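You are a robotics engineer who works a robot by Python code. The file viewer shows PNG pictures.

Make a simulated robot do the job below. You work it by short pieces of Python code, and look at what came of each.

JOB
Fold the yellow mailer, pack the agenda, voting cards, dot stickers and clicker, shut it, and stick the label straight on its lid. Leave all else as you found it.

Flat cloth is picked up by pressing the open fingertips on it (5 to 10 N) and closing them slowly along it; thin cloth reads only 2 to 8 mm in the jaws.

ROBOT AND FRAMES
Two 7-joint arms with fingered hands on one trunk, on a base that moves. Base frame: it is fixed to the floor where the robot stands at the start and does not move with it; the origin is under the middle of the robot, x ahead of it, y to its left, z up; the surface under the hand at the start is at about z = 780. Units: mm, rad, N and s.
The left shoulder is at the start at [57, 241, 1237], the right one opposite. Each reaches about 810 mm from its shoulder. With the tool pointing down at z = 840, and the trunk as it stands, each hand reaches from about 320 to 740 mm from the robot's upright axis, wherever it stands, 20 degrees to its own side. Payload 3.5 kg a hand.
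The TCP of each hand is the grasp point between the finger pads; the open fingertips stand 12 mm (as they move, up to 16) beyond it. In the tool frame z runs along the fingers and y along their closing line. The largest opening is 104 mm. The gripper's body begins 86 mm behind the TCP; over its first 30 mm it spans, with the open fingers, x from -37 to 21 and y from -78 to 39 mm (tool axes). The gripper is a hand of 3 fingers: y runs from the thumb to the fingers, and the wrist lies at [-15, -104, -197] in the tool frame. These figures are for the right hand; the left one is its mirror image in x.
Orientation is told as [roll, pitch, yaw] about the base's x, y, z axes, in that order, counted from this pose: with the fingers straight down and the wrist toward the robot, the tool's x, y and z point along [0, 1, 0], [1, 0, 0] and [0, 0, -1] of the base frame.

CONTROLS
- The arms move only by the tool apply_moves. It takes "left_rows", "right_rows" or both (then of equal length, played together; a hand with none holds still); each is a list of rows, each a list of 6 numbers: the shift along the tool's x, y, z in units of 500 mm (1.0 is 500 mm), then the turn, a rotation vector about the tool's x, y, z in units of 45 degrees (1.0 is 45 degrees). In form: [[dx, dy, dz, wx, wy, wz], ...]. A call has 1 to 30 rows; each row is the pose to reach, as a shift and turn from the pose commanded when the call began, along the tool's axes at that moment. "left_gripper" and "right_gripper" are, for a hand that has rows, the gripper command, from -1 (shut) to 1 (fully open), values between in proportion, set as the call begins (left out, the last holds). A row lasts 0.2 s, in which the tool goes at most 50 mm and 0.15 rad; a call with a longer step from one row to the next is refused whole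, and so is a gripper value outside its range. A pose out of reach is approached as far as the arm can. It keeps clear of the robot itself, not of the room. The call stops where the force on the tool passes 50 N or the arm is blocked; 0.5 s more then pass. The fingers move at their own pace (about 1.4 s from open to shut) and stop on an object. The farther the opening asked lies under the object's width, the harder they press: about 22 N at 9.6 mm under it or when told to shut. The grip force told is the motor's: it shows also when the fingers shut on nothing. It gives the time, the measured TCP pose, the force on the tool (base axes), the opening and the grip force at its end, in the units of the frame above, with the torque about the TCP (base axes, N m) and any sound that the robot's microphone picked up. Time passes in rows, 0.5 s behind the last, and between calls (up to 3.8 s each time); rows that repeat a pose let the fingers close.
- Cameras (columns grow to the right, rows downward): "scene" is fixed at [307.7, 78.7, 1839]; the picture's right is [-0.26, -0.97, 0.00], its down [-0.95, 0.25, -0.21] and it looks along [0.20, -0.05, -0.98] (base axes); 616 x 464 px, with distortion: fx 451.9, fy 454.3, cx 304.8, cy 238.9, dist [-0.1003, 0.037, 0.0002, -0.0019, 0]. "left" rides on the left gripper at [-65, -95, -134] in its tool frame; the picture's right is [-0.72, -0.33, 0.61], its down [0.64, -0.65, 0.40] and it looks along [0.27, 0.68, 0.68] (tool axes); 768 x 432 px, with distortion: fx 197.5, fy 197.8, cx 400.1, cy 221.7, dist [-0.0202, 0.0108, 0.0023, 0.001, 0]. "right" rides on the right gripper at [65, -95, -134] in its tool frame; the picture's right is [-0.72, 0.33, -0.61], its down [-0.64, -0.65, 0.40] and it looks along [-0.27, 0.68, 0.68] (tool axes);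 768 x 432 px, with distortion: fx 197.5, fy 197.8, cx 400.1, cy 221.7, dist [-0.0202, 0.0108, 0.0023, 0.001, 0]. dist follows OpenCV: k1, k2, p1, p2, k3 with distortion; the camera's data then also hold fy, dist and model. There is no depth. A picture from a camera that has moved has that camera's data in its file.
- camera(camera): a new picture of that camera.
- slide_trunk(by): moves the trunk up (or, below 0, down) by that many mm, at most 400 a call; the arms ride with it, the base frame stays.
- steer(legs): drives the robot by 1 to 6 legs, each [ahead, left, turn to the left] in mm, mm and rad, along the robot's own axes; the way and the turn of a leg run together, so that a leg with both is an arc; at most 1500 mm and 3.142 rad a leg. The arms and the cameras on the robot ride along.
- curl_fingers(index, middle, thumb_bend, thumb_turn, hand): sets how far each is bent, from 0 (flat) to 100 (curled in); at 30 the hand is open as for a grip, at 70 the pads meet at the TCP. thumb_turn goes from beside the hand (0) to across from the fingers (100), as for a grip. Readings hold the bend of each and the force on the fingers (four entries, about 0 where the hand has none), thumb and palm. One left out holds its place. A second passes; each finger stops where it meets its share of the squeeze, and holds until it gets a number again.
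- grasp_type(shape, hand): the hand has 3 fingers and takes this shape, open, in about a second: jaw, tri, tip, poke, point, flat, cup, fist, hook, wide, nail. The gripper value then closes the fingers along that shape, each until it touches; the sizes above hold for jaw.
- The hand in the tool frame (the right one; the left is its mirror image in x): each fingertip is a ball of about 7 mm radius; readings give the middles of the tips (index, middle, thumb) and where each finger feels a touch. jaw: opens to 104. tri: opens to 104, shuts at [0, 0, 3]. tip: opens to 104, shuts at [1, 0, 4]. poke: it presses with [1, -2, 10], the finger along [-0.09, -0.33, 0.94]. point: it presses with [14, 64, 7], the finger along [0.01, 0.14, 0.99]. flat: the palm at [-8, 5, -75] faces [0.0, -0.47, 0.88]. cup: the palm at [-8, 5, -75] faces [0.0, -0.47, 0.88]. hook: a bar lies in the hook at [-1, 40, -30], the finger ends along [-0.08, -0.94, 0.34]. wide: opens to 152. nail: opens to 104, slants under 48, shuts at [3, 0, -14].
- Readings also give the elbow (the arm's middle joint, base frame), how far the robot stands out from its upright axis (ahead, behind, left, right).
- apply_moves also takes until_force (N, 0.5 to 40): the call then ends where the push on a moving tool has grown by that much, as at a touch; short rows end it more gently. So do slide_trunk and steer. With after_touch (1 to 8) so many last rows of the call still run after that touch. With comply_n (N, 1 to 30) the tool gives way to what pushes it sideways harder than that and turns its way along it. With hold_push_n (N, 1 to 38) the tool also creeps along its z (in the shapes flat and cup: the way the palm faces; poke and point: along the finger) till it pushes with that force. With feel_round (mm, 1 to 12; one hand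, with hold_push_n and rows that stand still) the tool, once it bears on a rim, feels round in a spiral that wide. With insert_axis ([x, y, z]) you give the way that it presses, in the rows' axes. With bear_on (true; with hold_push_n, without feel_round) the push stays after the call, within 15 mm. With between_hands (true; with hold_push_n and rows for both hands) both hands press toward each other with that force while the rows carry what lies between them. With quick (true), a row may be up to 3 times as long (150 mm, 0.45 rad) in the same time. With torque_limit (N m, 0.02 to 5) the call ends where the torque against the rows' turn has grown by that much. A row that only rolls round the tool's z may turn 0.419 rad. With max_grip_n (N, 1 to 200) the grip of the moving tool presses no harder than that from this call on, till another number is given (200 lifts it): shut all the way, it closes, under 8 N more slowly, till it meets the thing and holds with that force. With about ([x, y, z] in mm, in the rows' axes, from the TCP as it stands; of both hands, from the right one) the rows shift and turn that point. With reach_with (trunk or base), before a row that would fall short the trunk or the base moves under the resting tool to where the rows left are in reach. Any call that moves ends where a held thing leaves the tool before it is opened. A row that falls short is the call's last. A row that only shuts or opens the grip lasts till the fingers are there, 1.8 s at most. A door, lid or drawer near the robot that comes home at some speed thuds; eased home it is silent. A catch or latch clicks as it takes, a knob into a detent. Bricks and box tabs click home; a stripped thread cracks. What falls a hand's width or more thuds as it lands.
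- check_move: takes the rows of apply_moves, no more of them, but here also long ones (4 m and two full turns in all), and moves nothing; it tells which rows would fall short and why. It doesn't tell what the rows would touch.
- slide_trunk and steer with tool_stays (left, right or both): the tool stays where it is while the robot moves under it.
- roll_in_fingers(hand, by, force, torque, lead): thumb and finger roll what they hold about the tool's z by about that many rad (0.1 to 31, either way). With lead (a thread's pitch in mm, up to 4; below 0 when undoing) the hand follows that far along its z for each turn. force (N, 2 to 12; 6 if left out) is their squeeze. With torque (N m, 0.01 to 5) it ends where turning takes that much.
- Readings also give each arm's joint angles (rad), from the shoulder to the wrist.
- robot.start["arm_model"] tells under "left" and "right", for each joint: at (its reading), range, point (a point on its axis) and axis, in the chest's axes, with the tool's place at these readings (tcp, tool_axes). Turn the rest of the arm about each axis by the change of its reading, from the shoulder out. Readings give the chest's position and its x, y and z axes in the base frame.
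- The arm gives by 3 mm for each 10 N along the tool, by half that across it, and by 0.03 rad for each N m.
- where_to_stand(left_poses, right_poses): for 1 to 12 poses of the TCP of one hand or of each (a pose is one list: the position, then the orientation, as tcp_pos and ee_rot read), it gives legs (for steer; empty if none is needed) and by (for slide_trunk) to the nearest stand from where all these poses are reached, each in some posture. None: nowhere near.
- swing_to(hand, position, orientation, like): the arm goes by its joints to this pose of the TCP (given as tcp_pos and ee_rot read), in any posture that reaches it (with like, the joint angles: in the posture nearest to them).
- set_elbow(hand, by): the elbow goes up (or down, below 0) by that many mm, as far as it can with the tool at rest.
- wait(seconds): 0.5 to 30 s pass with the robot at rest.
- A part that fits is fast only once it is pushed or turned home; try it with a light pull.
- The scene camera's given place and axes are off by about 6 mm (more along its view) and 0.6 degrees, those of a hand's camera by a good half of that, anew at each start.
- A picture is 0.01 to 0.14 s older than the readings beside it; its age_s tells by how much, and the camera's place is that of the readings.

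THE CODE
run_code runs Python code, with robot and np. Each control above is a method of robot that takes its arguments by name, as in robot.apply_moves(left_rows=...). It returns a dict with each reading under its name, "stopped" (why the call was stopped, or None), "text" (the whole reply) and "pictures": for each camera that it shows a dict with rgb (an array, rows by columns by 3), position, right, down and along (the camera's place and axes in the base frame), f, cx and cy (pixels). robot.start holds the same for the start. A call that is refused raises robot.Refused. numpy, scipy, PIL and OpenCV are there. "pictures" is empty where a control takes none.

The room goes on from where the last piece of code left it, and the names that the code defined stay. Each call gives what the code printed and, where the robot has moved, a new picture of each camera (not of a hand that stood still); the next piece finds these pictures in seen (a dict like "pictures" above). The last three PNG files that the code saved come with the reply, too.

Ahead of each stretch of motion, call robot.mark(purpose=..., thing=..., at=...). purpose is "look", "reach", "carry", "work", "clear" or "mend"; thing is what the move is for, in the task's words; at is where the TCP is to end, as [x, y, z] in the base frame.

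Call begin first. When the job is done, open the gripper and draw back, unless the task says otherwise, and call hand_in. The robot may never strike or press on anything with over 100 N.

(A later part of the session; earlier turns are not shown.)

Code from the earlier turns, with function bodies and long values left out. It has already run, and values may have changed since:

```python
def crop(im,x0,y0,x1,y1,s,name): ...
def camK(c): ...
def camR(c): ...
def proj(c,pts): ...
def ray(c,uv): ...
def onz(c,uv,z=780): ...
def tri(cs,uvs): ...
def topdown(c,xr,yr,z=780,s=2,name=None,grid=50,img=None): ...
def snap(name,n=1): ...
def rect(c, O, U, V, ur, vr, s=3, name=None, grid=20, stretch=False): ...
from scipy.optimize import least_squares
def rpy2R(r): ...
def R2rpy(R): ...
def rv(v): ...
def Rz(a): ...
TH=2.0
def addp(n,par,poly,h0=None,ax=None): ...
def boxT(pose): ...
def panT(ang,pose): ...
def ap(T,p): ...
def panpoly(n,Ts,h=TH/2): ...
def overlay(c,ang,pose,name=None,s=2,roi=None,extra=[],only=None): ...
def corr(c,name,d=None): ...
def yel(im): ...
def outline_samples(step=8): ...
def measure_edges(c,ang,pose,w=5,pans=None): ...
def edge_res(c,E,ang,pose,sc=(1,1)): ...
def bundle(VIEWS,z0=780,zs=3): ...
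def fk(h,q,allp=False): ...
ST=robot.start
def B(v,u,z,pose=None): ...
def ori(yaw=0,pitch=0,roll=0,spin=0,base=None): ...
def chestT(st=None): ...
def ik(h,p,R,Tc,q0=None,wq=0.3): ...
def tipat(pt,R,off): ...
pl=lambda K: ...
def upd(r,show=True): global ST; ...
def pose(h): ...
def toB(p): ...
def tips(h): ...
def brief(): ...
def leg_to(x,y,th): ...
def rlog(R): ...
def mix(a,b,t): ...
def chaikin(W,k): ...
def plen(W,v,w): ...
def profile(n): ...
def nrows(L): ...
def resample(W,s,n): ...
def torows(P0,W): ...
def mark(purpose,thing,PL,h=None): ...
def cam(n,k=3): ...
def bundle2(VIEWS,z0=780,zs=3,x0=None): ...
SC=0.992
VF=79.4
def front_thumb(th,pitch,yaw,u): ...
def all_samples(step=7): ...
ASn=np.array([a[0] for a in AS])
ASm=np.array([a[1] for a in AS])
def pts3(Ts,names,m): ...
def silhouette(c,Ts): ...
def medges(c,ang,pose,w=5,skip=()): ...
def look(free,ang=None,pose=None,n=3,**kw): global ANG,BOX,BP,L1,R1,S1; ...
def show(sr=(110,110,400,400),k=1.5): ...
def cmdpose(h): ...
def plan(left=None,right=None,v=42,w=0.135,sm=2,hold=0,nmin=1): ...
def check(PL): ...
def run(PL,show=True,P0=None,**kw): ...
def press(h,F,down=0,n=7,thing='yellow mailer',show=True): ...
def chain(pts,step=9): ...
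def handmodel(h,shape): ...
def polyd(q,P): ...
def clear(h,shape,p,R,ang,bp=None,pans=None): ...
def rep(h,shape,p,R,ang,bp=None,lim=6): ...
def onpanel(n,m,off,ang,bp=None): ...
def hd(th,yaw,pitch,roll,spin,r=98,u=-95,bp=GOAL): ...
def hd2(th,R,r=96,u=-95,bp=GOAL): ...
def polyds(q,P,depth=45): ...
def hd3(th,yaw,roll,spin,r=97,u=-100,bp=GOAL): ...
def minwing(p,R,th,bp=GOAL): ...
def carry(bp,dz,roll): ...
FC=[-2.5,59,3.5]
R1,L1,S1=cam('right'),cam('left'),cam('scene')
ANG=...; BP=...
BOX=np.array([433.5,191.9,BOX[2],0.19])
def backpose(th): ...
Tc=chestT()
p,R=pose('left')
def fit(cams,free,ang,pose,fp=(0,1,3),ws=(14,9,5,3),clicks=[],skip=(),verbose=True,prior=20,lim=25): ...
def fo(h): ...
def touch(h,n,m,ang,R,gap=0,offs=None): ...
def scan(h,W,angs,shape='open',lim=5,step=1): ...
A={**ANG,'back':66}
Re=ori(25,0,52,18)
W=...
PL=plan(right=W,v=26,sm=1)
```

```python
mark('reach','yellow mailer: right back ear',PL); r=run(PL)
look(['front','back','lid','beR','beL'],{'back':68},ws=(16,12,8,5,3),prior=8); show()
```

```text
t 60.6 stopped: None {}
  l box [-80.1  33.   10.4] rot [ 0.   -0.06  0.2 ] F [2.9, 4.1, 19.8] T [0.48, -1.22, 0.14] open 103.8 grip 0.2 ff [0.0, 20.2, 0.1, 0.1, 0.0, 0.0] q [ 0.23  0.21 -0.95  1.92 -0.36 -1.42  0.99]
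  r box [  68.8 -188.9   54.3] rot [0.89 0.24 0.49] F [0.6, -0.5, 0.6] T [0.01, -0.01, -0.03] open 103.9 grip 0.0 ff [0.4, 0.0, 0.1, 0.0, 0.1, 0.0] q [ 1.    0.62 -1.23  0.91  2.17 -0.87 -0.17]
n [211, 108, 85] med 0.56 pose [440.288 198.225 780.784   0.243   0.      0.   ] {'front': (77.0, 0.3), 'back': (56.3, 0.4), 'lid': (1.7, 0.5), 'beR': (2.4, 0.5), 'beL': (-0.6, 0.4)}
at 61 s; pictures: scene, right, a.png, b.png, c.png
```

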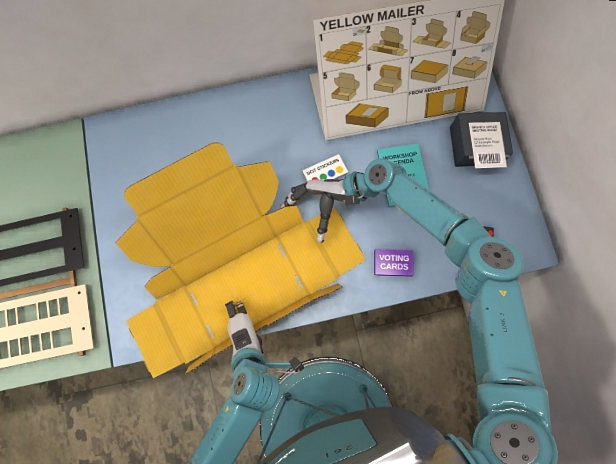

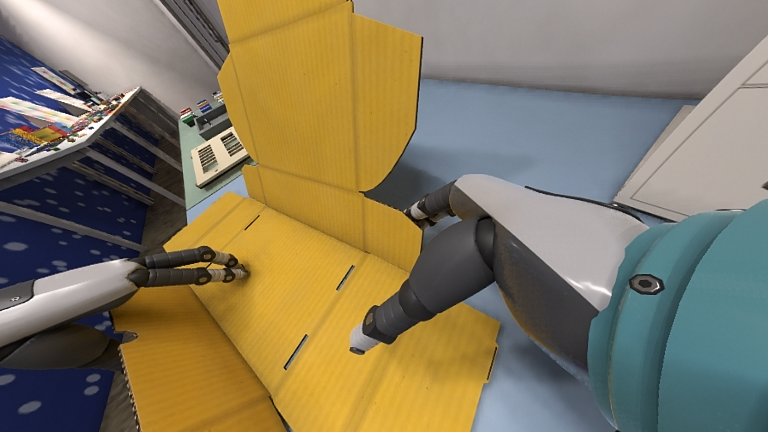

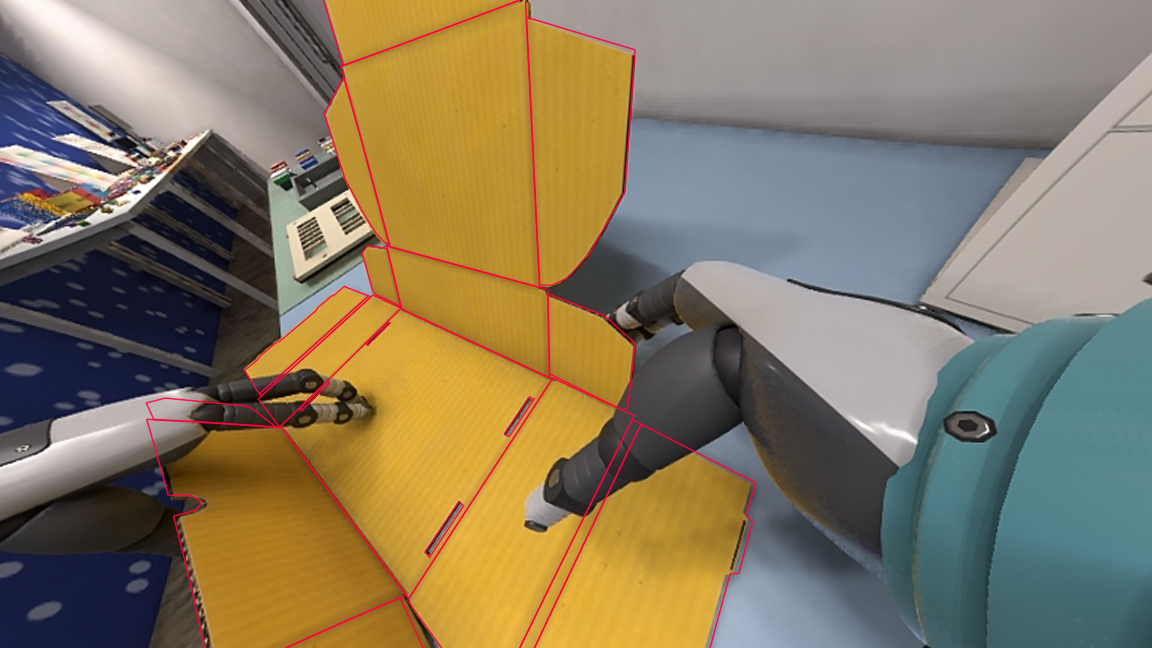

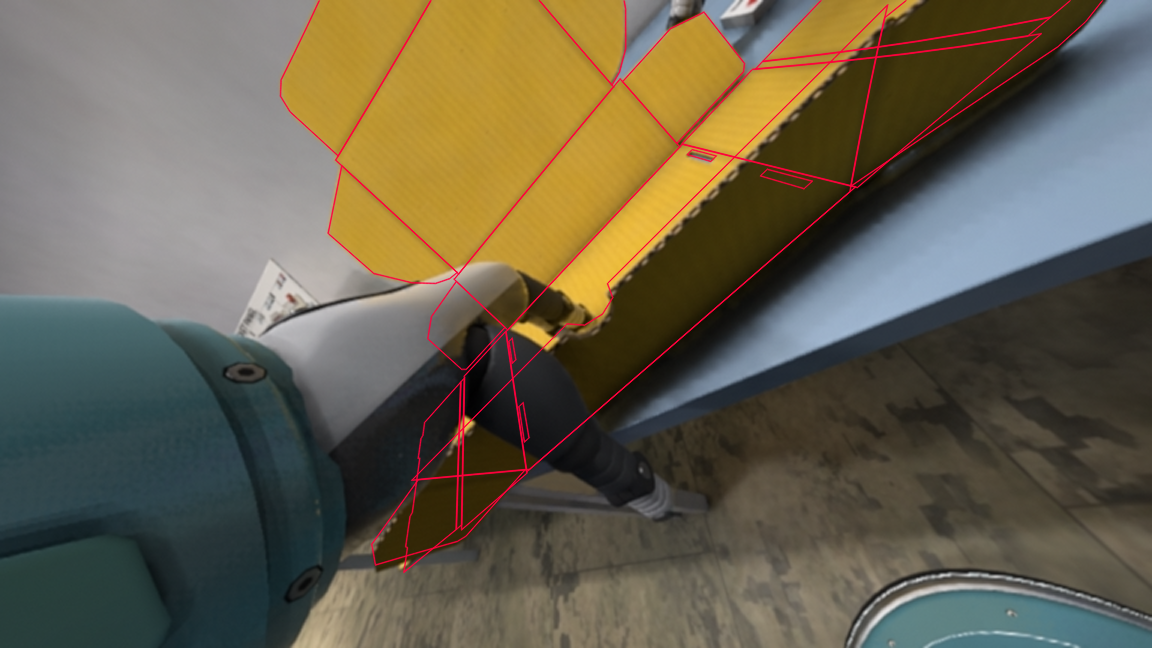

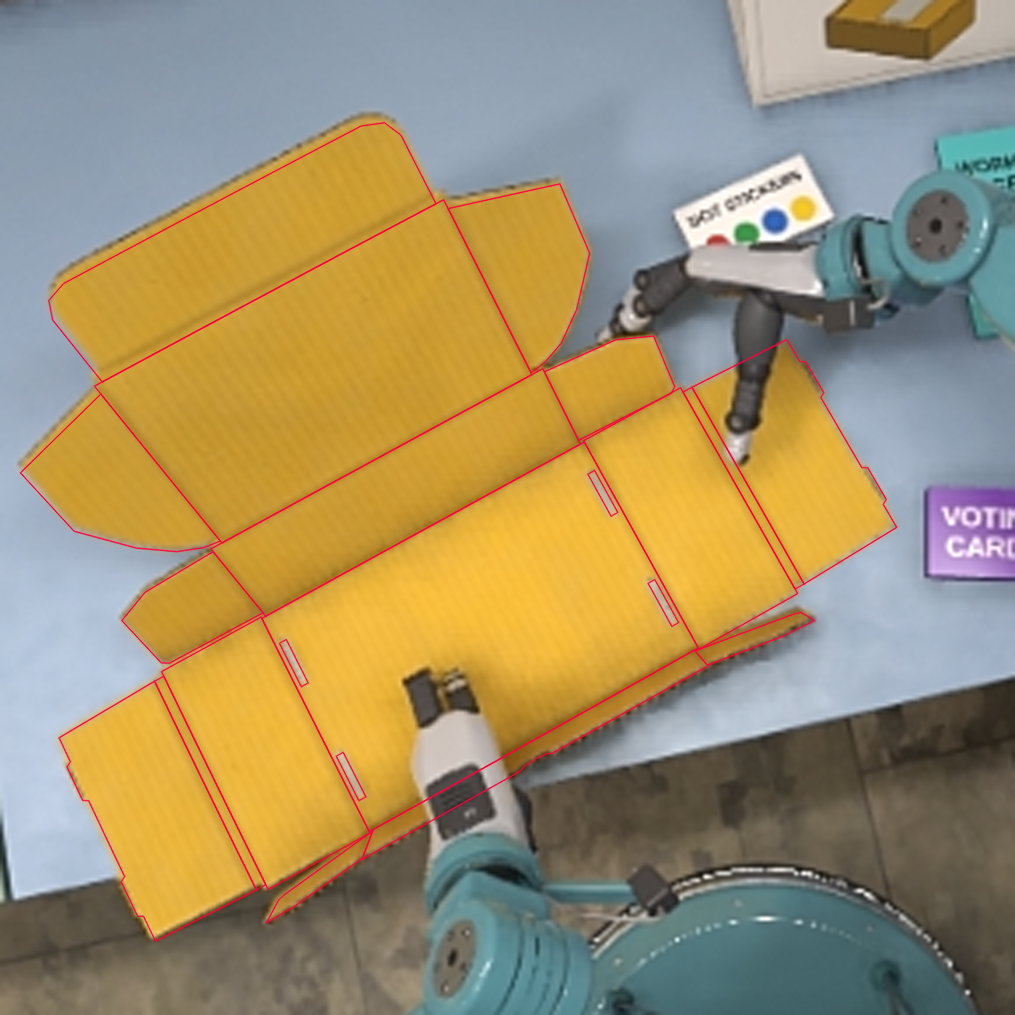

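```python
p,R=pose('right'); print(toB(p+R@FC))
def fp_(v,u,z,R,h='right'): return tipat(B(v,u,z),R,np.mean(fo(h),0)),R
Re=ori(25,0,52,18); Rf=ori(80,0,0,0); mixR=lambda t:mix((np.zeros(3),Re),(np.zeros(3),Rf),t)[1]
K=[(108,-176,46,0,72,2),(93,-176,49,0.02,85,8),(72,-168,50,0.15,85,30),(55,-150,50,0.4,75,55),(46,-130,50,0.65,60,85),(47,-111,50,0.85,52,105),(53,-97,53,1,48,120)]
q=np.array(ST['right_joint angles'])
for v,u,z,t,wb,ph in K:
    p,R=fp_(v,u,z,mixR(t)); q,e,_,_=ik('right',p,R,Tc,q); print(v,u,round(e,1),rep('right','open',p,R,{**ANG,'back':wb,'beR':ph},BOX,8))
W=[fp_(v,u,z,mixR(t)) for v,u,z,t,_,_ in K]
PL=plan(right=W,v=18,w=0.11,sm=2); print(check(PL))
```

```text
[ 123.826 -172.589   35.983]
108 -176 0.0 {'beR/index': 5.5}
93 -176 0.0 {'beR/index': 8.0}
72 -168 0.0 {'beR/index': 1.5}
55 -150 0.0 {'beR/index': -8.4, 'beR/middle': 3.3}
46 -130 0.0 {'beR/index': -7.7, 'beR/middle': 2.2}
47 -111 0.0 {'beR/index': -3.2, 'beR/middle': -1.4}
53 -97 0.0 {'beR/index': 1.2, 'beR/middle': -2.8}
17 rows; every row is in reach
at 61 s; pictures: scene
```

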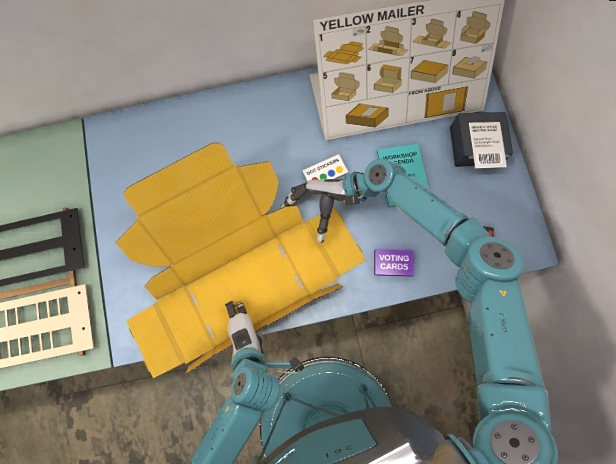

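```python
mark('work','yellow mailer: right back ear',PL); r=run(PL)
look(['back','lid','beR'],{'back':52,'beR':118},ws=(16,12,8,5,3),prior=8); show()
```

```text
t 64.5 stopped: None {}
  l box [-79.4  34.4  10.4] rot [ 0.   -0.06  0.2 ] F [2.3, 4.4, 19.0] T [0.46, -1.23, 0.14] open 103.7 grip 0.1 ff [0.1, 19.7, 0.0, 0.0, 0.0, 0.0] q [ 0.23  0.21 -0.95  1.92 -0.36 -1.42  0.98]
  r box [  38.7 -156.7   56. ] rot [-0.    0.    1.64] F [-0.7, -0.6, 0.3] T [0.01, 0.0, -0.01] open 103.9 grip 0.2 ff [0.0, 0.9, 0.0, 0.1, 0.0, 0.1] q [ 1.12  0.62 -1.34  1.28  1.73 -0.95 -1.03]
n [223, 135, 91] med 0.56 pose [441.725 197.947 780.784   0.245   0.      0.   ] {'back': (55.2, 0.4), 'lid': (0.6, 0.5), 'beR': (108.4, 0.4)}
at 65 s; pictures: scene, right, a.png, b.png, c.png
```

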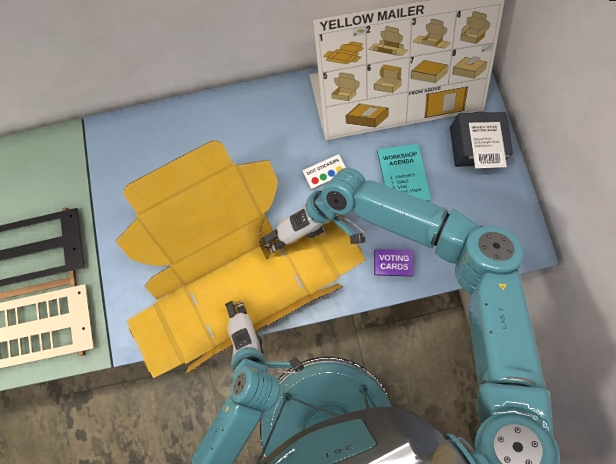

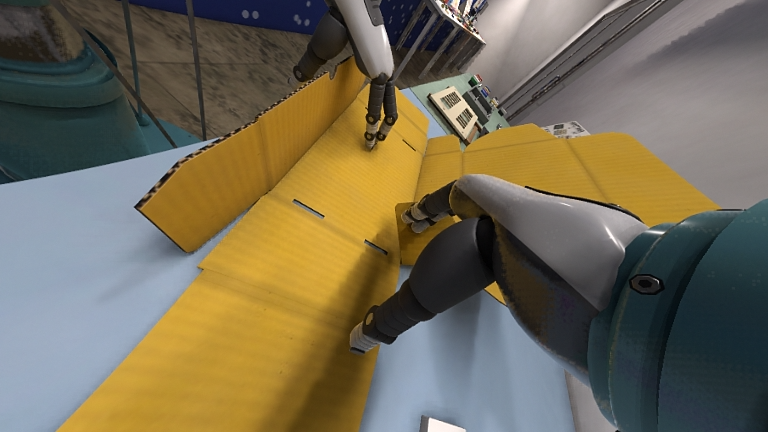

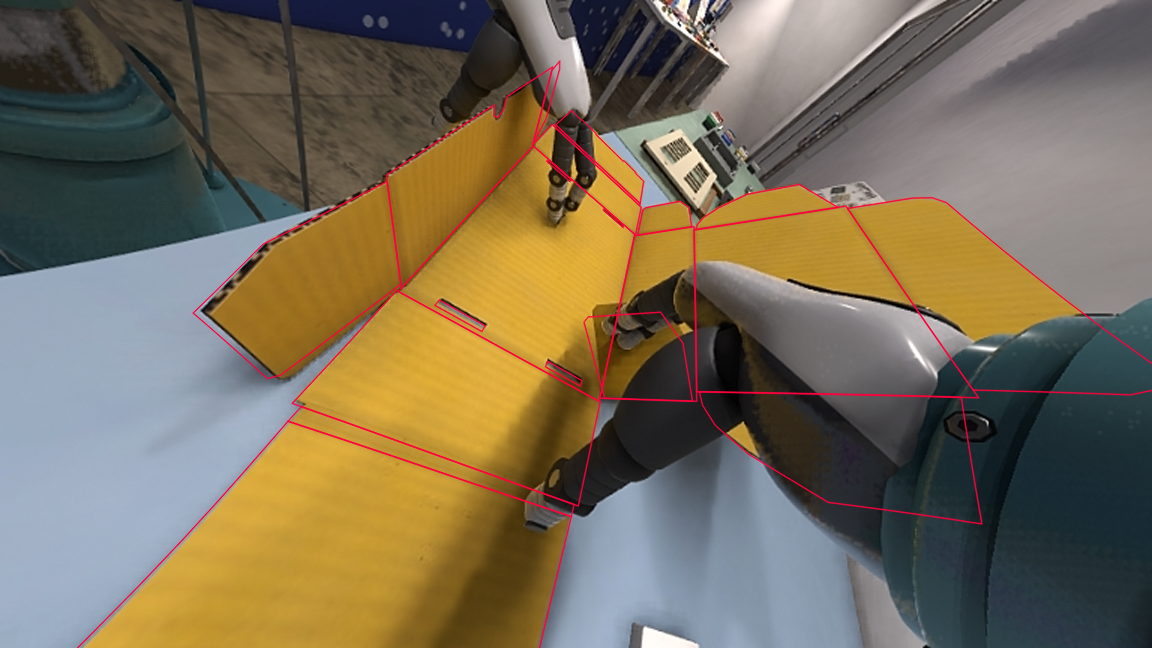

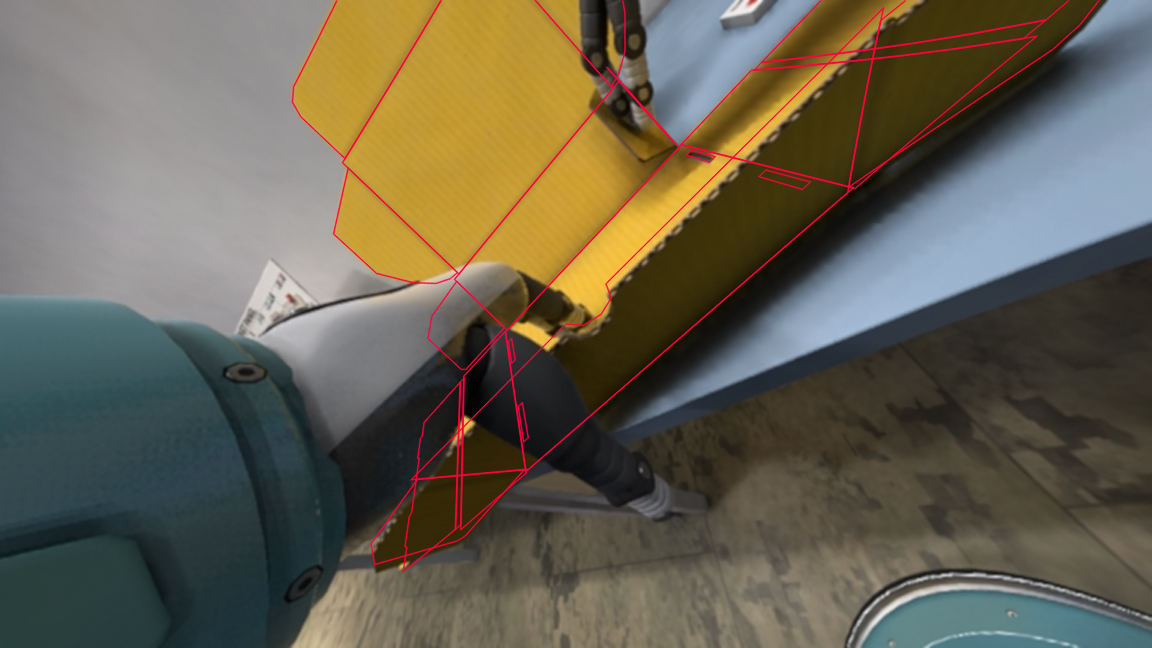

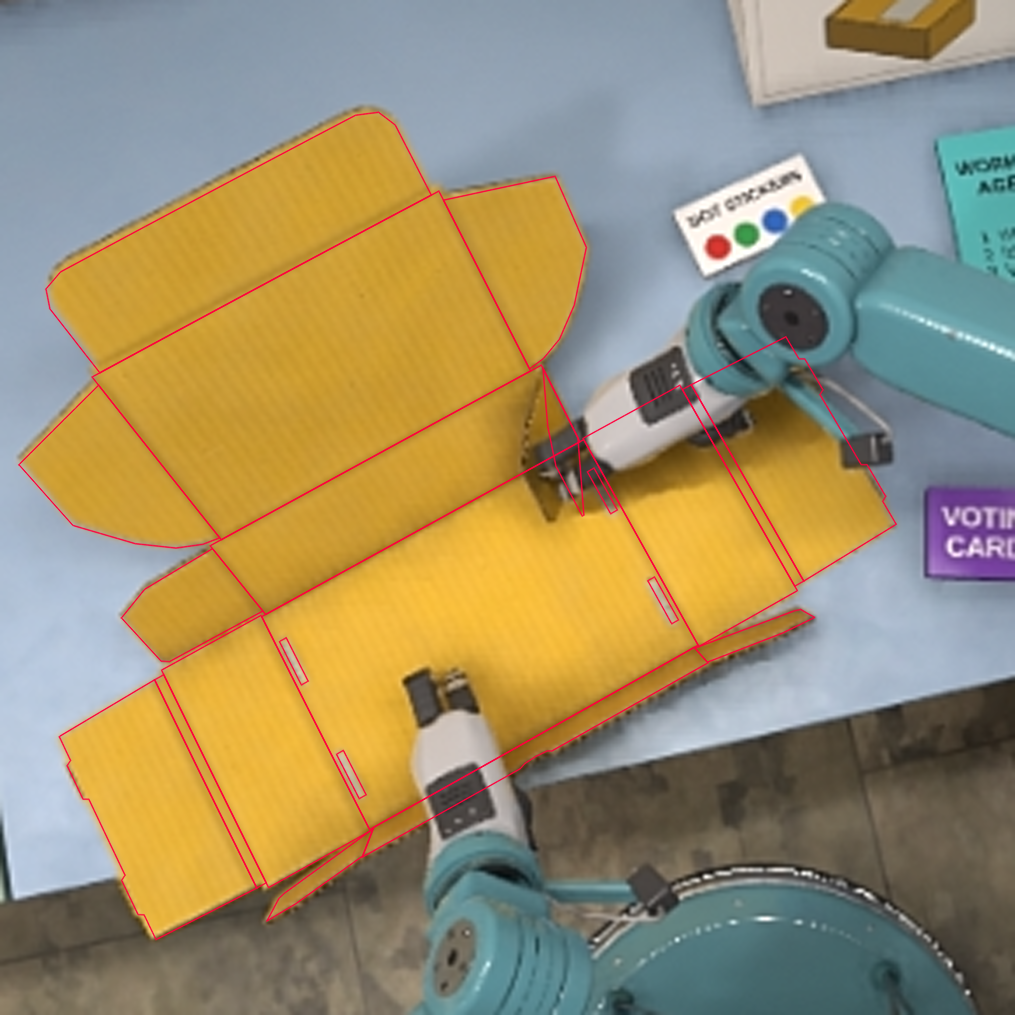

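```python
ANG,BP=fit([S1,R1,L1],['back','beR'],{**ANG,'beR':128},BOX,ws=(4,3),skip=('beR',),clicks=[(L1,'beR',(85,-195),(645/1.5,162/1.5)),(S1,'beR',(85,-195),(110+551/3.5,110+521/3.5))])
p,R=pose('right'); Ti=np.linalg.inv(panT(ANG,BOX)['beR']); print(ap(Ti,tips('right')))
c=ap(Ti,p+R@FC); print(c)
W=[]
for ph,yaw in ((137,74),(144,68),(150,62)):
    A={**ANG,'beR':ph,'back':52}; Rr=ori(yaw,0); W.append((tipat(ap(panT(A,BOX)['beR'],c),Rr,FC),Rr)); print(toB(W[-1][0]+Rr@FC),rep('right','open',*W[-1],A,BOX,8))
```

```text
n [214, 134, 81] med 0.57 pose [441.652 197.812 780.784   0.245   0.      0.   ] {'back': (55.1, 0.0), 'beR': (127.4, 0.4)}
[[ 100.362 -182.547  -17.513]
 [ 108.535 -169.348  -11.177]
 [  92.506 -120.869 -119.409]]
[ 104.713 -175.489  -14.467]
[ 56.251 -90.022  51.228] {'beR/middle': 4.1}
[ 59.422 -84.257  48.751] {'beR/middle': 4.1}
[ 62.563 -79.738  46.296] {'beR/middle': 4.1}
at 65 s; pictures: none, as the robot has not moved
```

```python
PL=plan(right=W,v=10,sm=1); mark('work','yellow mailer: right back ear',PL); r=run(PL)
Rp_=ori(85,-15)
A={**ANG,'back':55,'beR':92}
PIN=(VF+18,-120-50)
pin=ap(panT(A,BOX)['beR'],[*PIN,TH/2]); print(toB(pin))
W=[fp_(35,-92,47,ori(70,0)),fp_(5,-88,44,ori(78,-6)),fp_(2,-62,36,ori(84,-12)),(tipat(pin,Rp_,[3,0,3]),Rp_)]
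PL=plan(right=W,v=24,sm=2); print(check(PL)); scan('right',PL['right'][4:],{**A,'beR':76},lim=4)
```

```text
t 66.5 stopped: None {}
  l box [-80.9  35.6  10.5] rot [ 0.   -0.06  0.2 ] F [2.4, 3.8, 19.5] T [0.47, -1.23, 0.15] open 103.8 grip 0.0 ff [0.1, 19.7, 0.1, 0.1, 0.0, 0.0] q [ 0.23  0.21 -0.95  1.92 -0.36 -1.43  0.98]
  r box [  32.7 -128.9   50.2] rot [-0.   -0.    1.33] F [0.0, -0.1, 0.6] T [0.02, -0.04, -0.01] open 103.9 grip 0.1 ff [0.0, 0.7, 0.2, 0.0, 0.1, 0.0] q [ 1.13  0.66 -1.44  1.48  1.44 -0.72 -0.45]
[  48.801 -118.288   44.421]
8 rows; every row is in reach
   3 {'beR/thumb': 0.4}
at 67 s; pictures: scene, right
```

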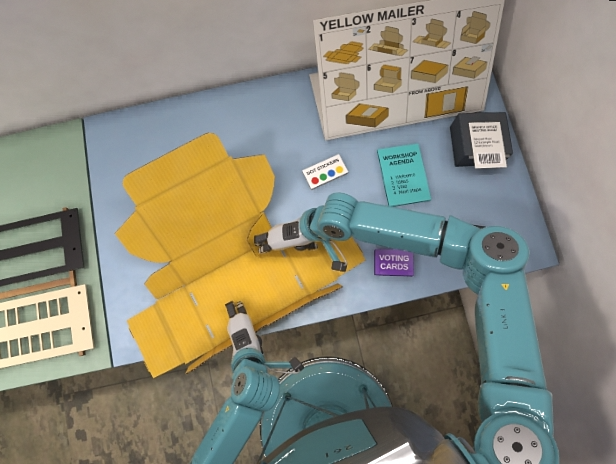

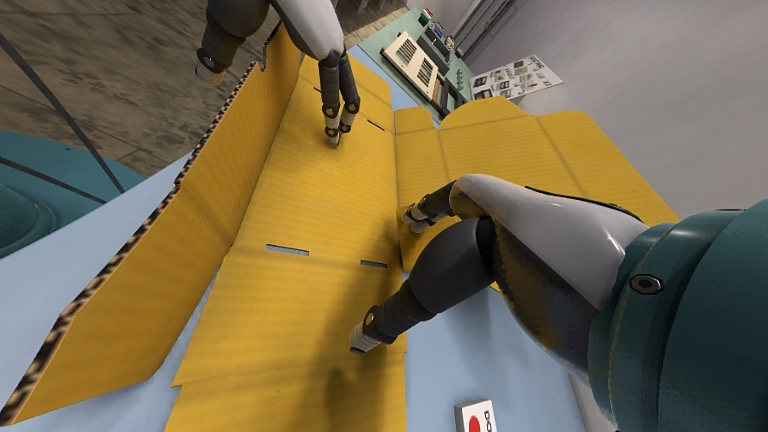

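```python
look(['back','lid'],{'back':49,'beR':140},ws=(12,8,5,3),prior=8,skip=('beR',))
A={**ANG,'beR':88}; pin=ap(panT(A,BOX)['beR'],[*PIN,TH/2]); print(toB(pin))
W=[fp_(38,-94,50,ori(70,0)),fp_(8,-90,48,ori(78,-6)),fp_(4,-66,40,ori(84,-12)),(tipat(pin,Rp_,[3,0,3]),Rp_)]
PL=plan(right=W,v=24,sm=2,hold=1); mark('reach','yellow mailer: right back ear',PL); r=run(PL)
look(['back','lid','beR'],{'beR':75},ws=(12,8,5,3),prior=8); show()
```

```text
n [213, 127, 104] med 0.54 pose [440.612 198.117 780.784   0.242   0.      0.   ] {'back': (46.5, 0.4), 'lid': (0.7, 0.5)}
[  55.542 -121.776   48.454]
t 68.6 stopped: None {}
  l box [-79.6  34.7  10.3] rot [ 0.   -0.06  0.2 ] F [3.0, 3.0, 20.5] T [0.44, -1.15, 0.15] open 103.6 grip 0.1 ff [0.0, 19.7, 0.0, 0.0, 0.0, 0.0] q [ 0.23  0.21 -0.95  1.92 -0.36 -1.42  0.98]
  r box [  56.  -122.5   49.6] rot [0.   0.26 1.73] F [-0.1, 0.2, 0.3] T [-0.03, -0.01, -0.03] open 103.9 grip 0.1 ff [0.0, 0.0, 0.0, 0.0, 0.0, 0.0] q [ 1.27  0.37 -1.5   1.08  1.58 -1.08 -0.92]
n [213, 120, 99] med 0.59 pose [441.779 198.017 780.784   0.244   0.      0.   ] {'back': (45.2, 0.4), 'lid': (1.4, 0.5), 'beR': (76.2, 0.3)}
at 69 s; pictures: scene, right, a.png, b.png, c.png
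```

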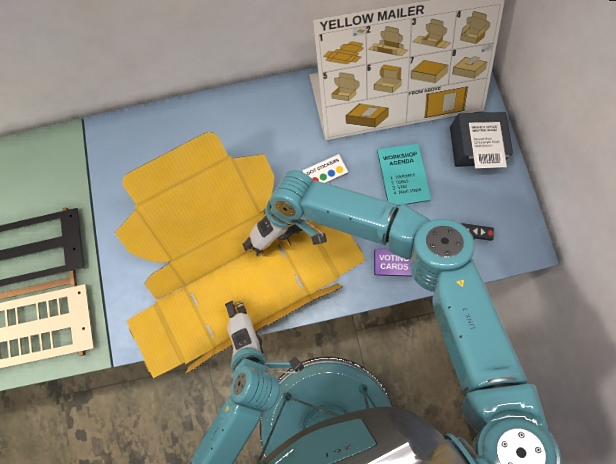

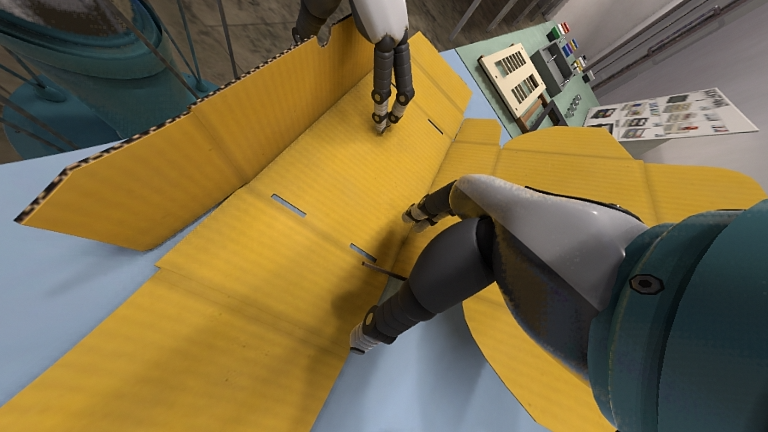

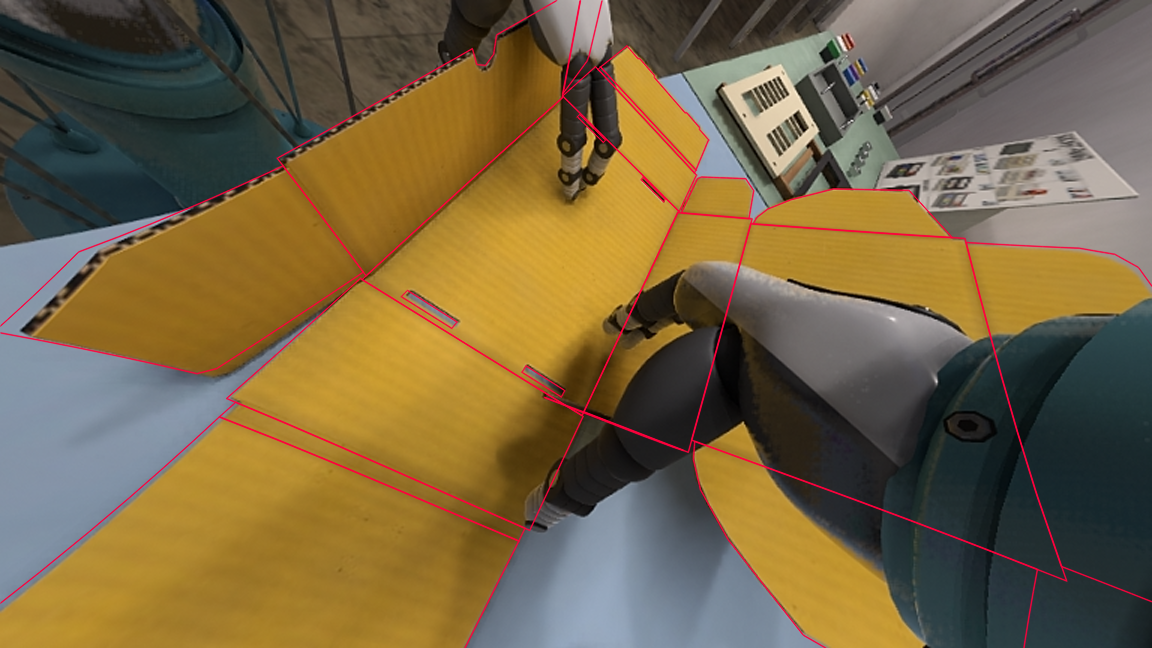

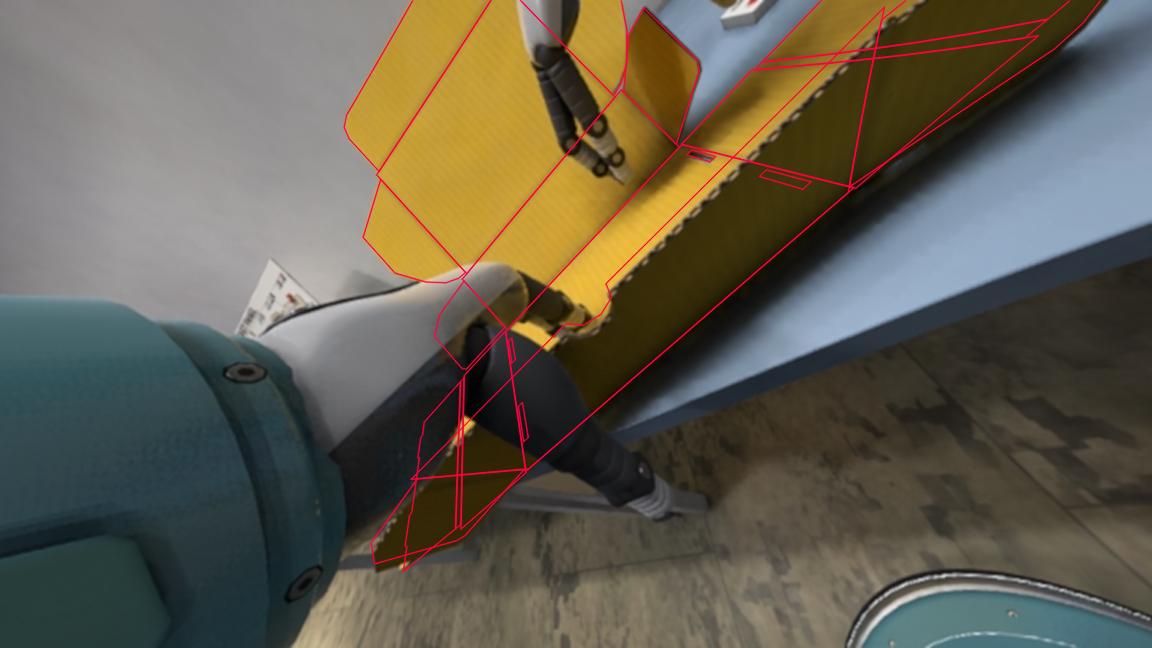

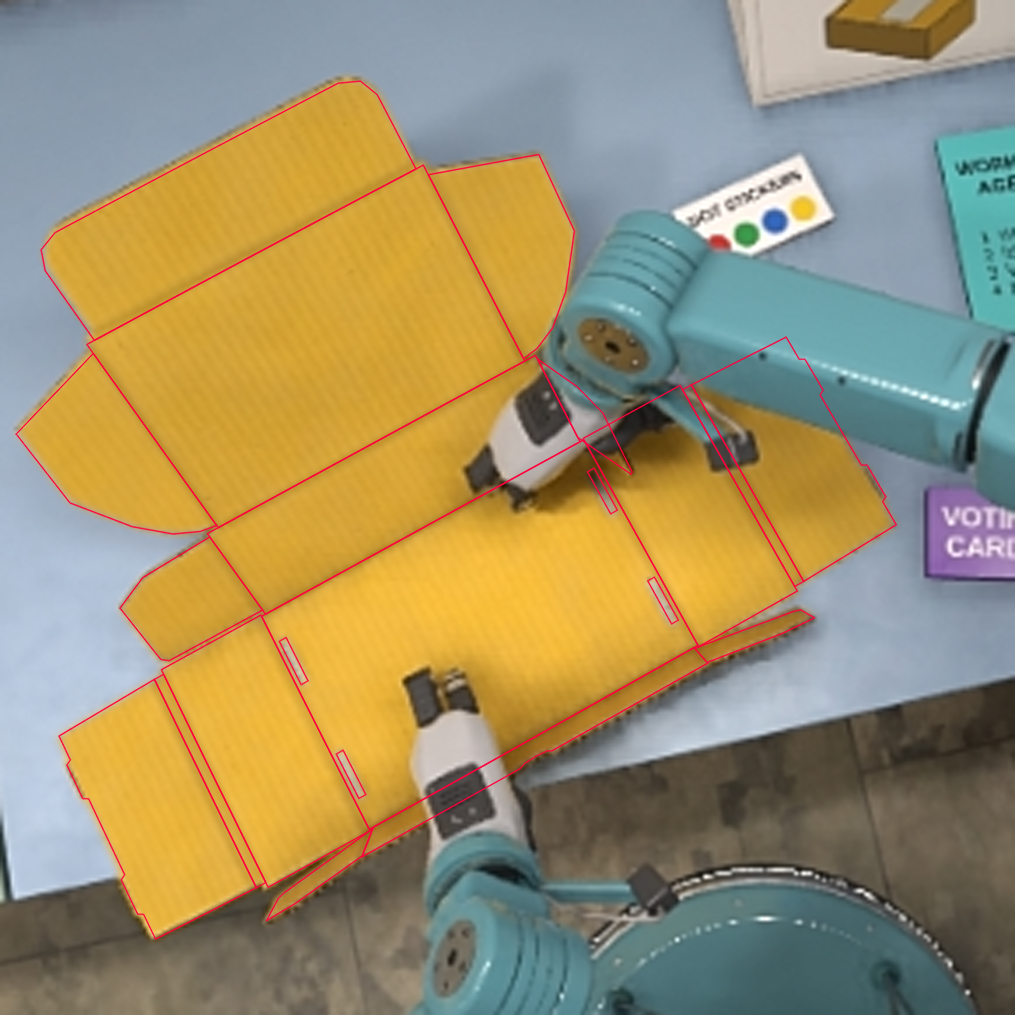

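```python
robot.mark(purpose='reach',thing='yellow mailer: right back ear',at=[float(x) for x in ST['right_tcp_pos']])
r=upd(robot.curl_fingers(hand='right',index=80,thumb_bend=80,thumb_turn=97,middle=33)); print(ST['right_fingertips'],ST['right_bend'])
look(['back'],{'beR':88},ws=(8,5,3),prior=8,skip=('beR',)); crop(L1['rgb'],330,0,530,150,5,'a.png'); crop(R1['rgb'],320,150,540,370,4,'b.png')
print(ap(np.linalg.inv(panT(ANG,BOX)['beR']),tips('right')))
```

```text
t 69.9 stopped: None {}
  l box [-80.6  35.2  10.3] rot [ 0.   -0.06  0.2 ] F [3.0, 2.7, 19.4] T [0.45, -1.23, 0.16] open 103.5 grip 0.0 ff [0.0, 20.0, 0.0, 0.1, 0.1, 0.1] q [ 0.23  0.21 -0.95  1.92 -0.36 -1.42  0.98]
  r box [  54.7 -122.4   49.5] rot [0.   0.26 1.73] F [0.7, -0.4, -0.7] T [0.05, -0.01, -0.01] open 1.3 grip 7.4 ff [7.6, 0.0, 0.1, 0.0, 7.3, 0.1] q [ 1.27  0.37 -1.5   1.08  1.58 -1.08 -0.91]
[[7.3, 19.7, 5.0], [-11.5, 56.6, 3.5], [5.7, 6.1, -2.2]] [59.0, 33.0, 77.0, 100.0]
n [215, 144, 81] med 0.62 pose [441.318 198.193 780.784   0.244   0.      0.   ] {'back': (45.3, 0.0)}
[[  85.596 -167.976   18.255]
 [  95.185 -145.514   51.733]
 [  93.483 -175.308    7.146]]
at 70 s; pictures: scene, right, a.png, b.png
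```

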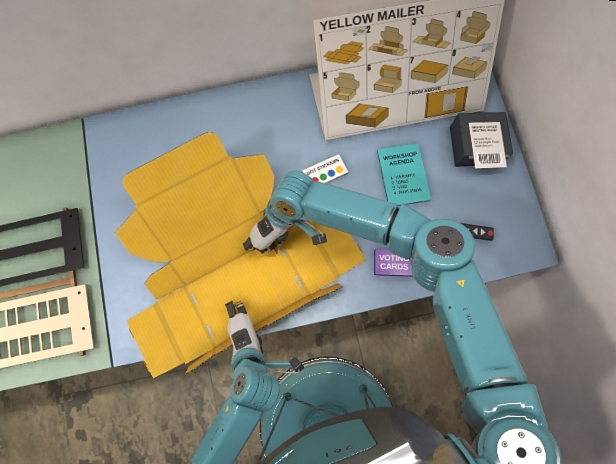

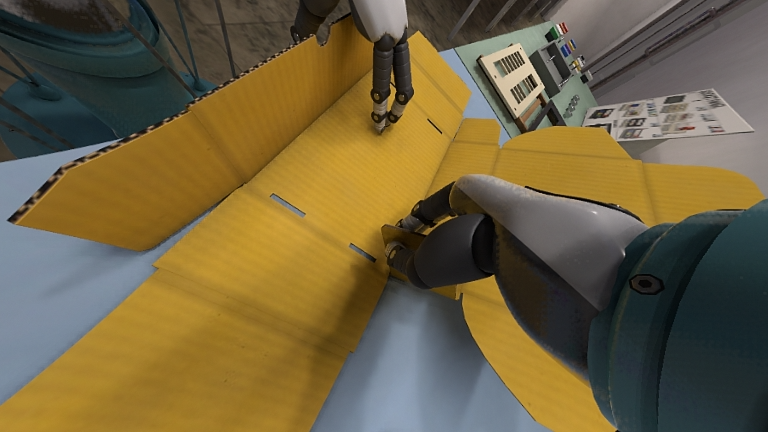

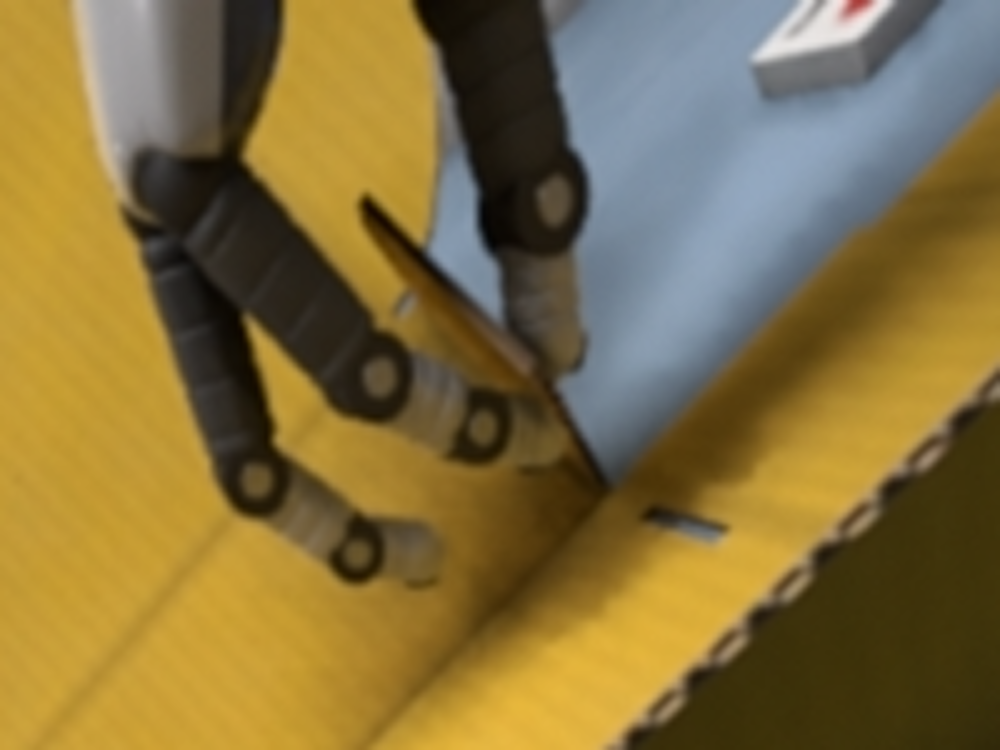

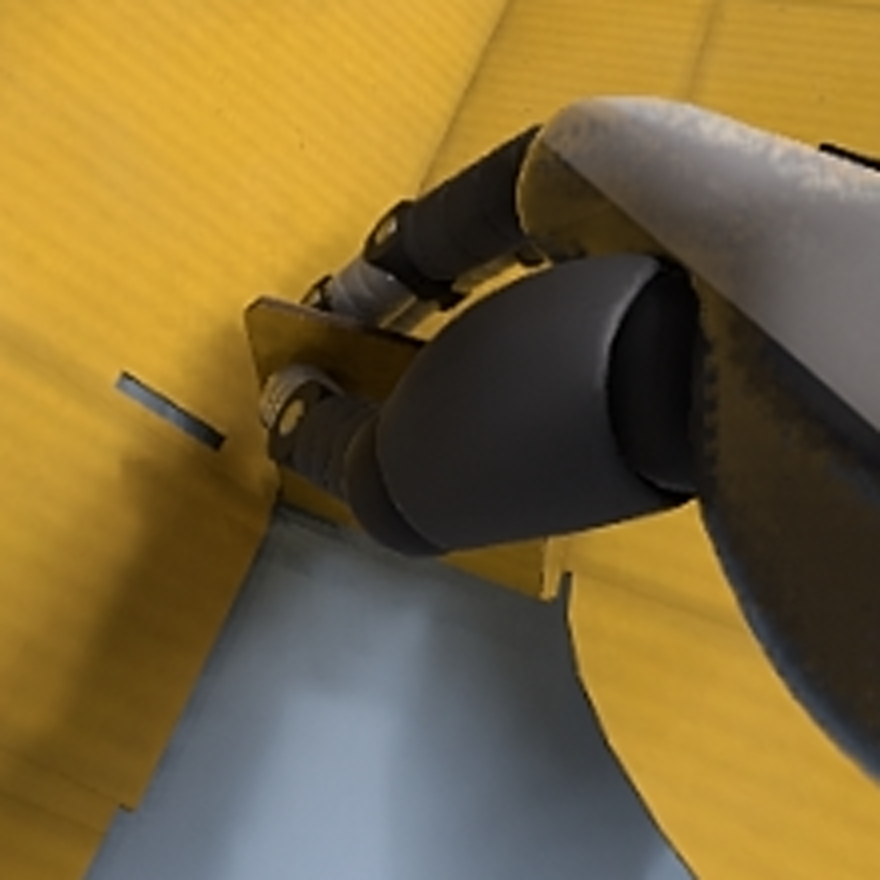

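```python
p,R=pose('right'); PC=np.array([6.5,13,1.5]); pw=p+R@PC; pf=ap(np.linalg.inv(panT(ANG,BOX)['back']),pw); print(pf)
W=[]
for th in np.linspace(45.3,80,8)[1:]:
    Rr=ori(85,np.interp(th,[45,80],[-15,-11])); W.append((tipat(ap(panT({**ANG,'back':th},BOX)['back'],pf),Rr,PC),Rr))
print(toB(W[-1][0]+W[-1][1]@[-11.5,56.6,3.5]), rep('right','open',*W[-1],{**ANG,'back':84},BOX,15))
PL=plan(right=W,v=8,sm=1); mark('work','yellow mailer: back wall',PL); r=run(PL)
r=press('right',18,down=1,n=6); print(toB(tips('right')),ST['right_fingertips'])
look(['back','lid','front'],{'back':82,'beR':102},ws=(12,8,5,3),prior=8,skip=('beR',)); show()
print(ap(np.linalg.inv(panT(ANG,BOX)['beR']),tips('right')))
```

```text
[  89.457 -110.07    52.896]
[ 51.634 -69.383   9.673] {'floor/index': 0.7, 'floor/middle': -0.3, 'beR/thumb': 12.4, 'wingR/wrist': 11.4, 'table/index': 2.7, 'table/middle': 1.7}
t 71.8 stopped: None {}
  l box [-80.8  35.   10.4] rot [ 0.   -0.06  0.2 ] F [2.6, 4.7, 19.9] T [0.41, -1.17, 0.2] open 104.1 grip 0.1 ff [0.0, 19.6, 0.0, 0.0, 0.0, 0.0] q [ 0.23  0.21 -0.95  1.92 -0.36 -1.42  0.99]
  r box [  38.7 -120.5   26. ] rot [0.   0.18 1.72] F [0.8, 0.3, 4.3] T [0.22, -0.06, -0.03] open 1.2 grip 14.8 ff [14.7, 0.0, 0.0, 0.0, 14.6, 0.0] q [ 1.18  0.43 -1.47  1.15  1.59 -0.99 -0.95]
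t 73.6 stopped: None {}
  l box [-81.6  35.7   9.2] rot [ 0.   -0.06  0.2 ] F [2.7, 4.3, 19.8] T [0.45, -1.2, 0.21] open 104.1 grip 0.1 ff [0.0, 19.5, 0.0, 0.0, 0.1, 0.0] q [ 0.23  0.21 -0.95  1.92 -0.36 -1.42  0.98]
  r box [  40.6 -121.3   21.2] rot [-0.    0.16  1.73] F [-2.1, -2.7, 14.7] T [0.73, 0.03, 0.08] open 1.2 grip 16.5 ff [9.8, 11.7, 0.0, 0.0, 10.3, 0.0] q [ 1.17  0.42 -1.45  1.12  1.61 -0.98 -0.99]
[[  34.847 -100.805   13.638]
 [  56.122  -68.265   10.854]
 [  33.233 -111.862   22.78 ]] [[7.6, 20.9, 4.2], [-10.7, 55.2, 1.4], [8.2, 8.4, -3.0]]
n [182, 99, 42] med 0.54 pose [441.248 198.539 780.784   0.246   0.      0.   ] {'back': (85.1, 0.4), 'lid': (-2.3, 0.5), 'front': (76.0, 0.3)}
[[  88.165 -168.571    9.915]
 [  87.198 -154.304   46.174]
 [  97.136 -168.622   -1.397]]
at 74 s; pictures: scene, right, a.png, b.png, c.png
```

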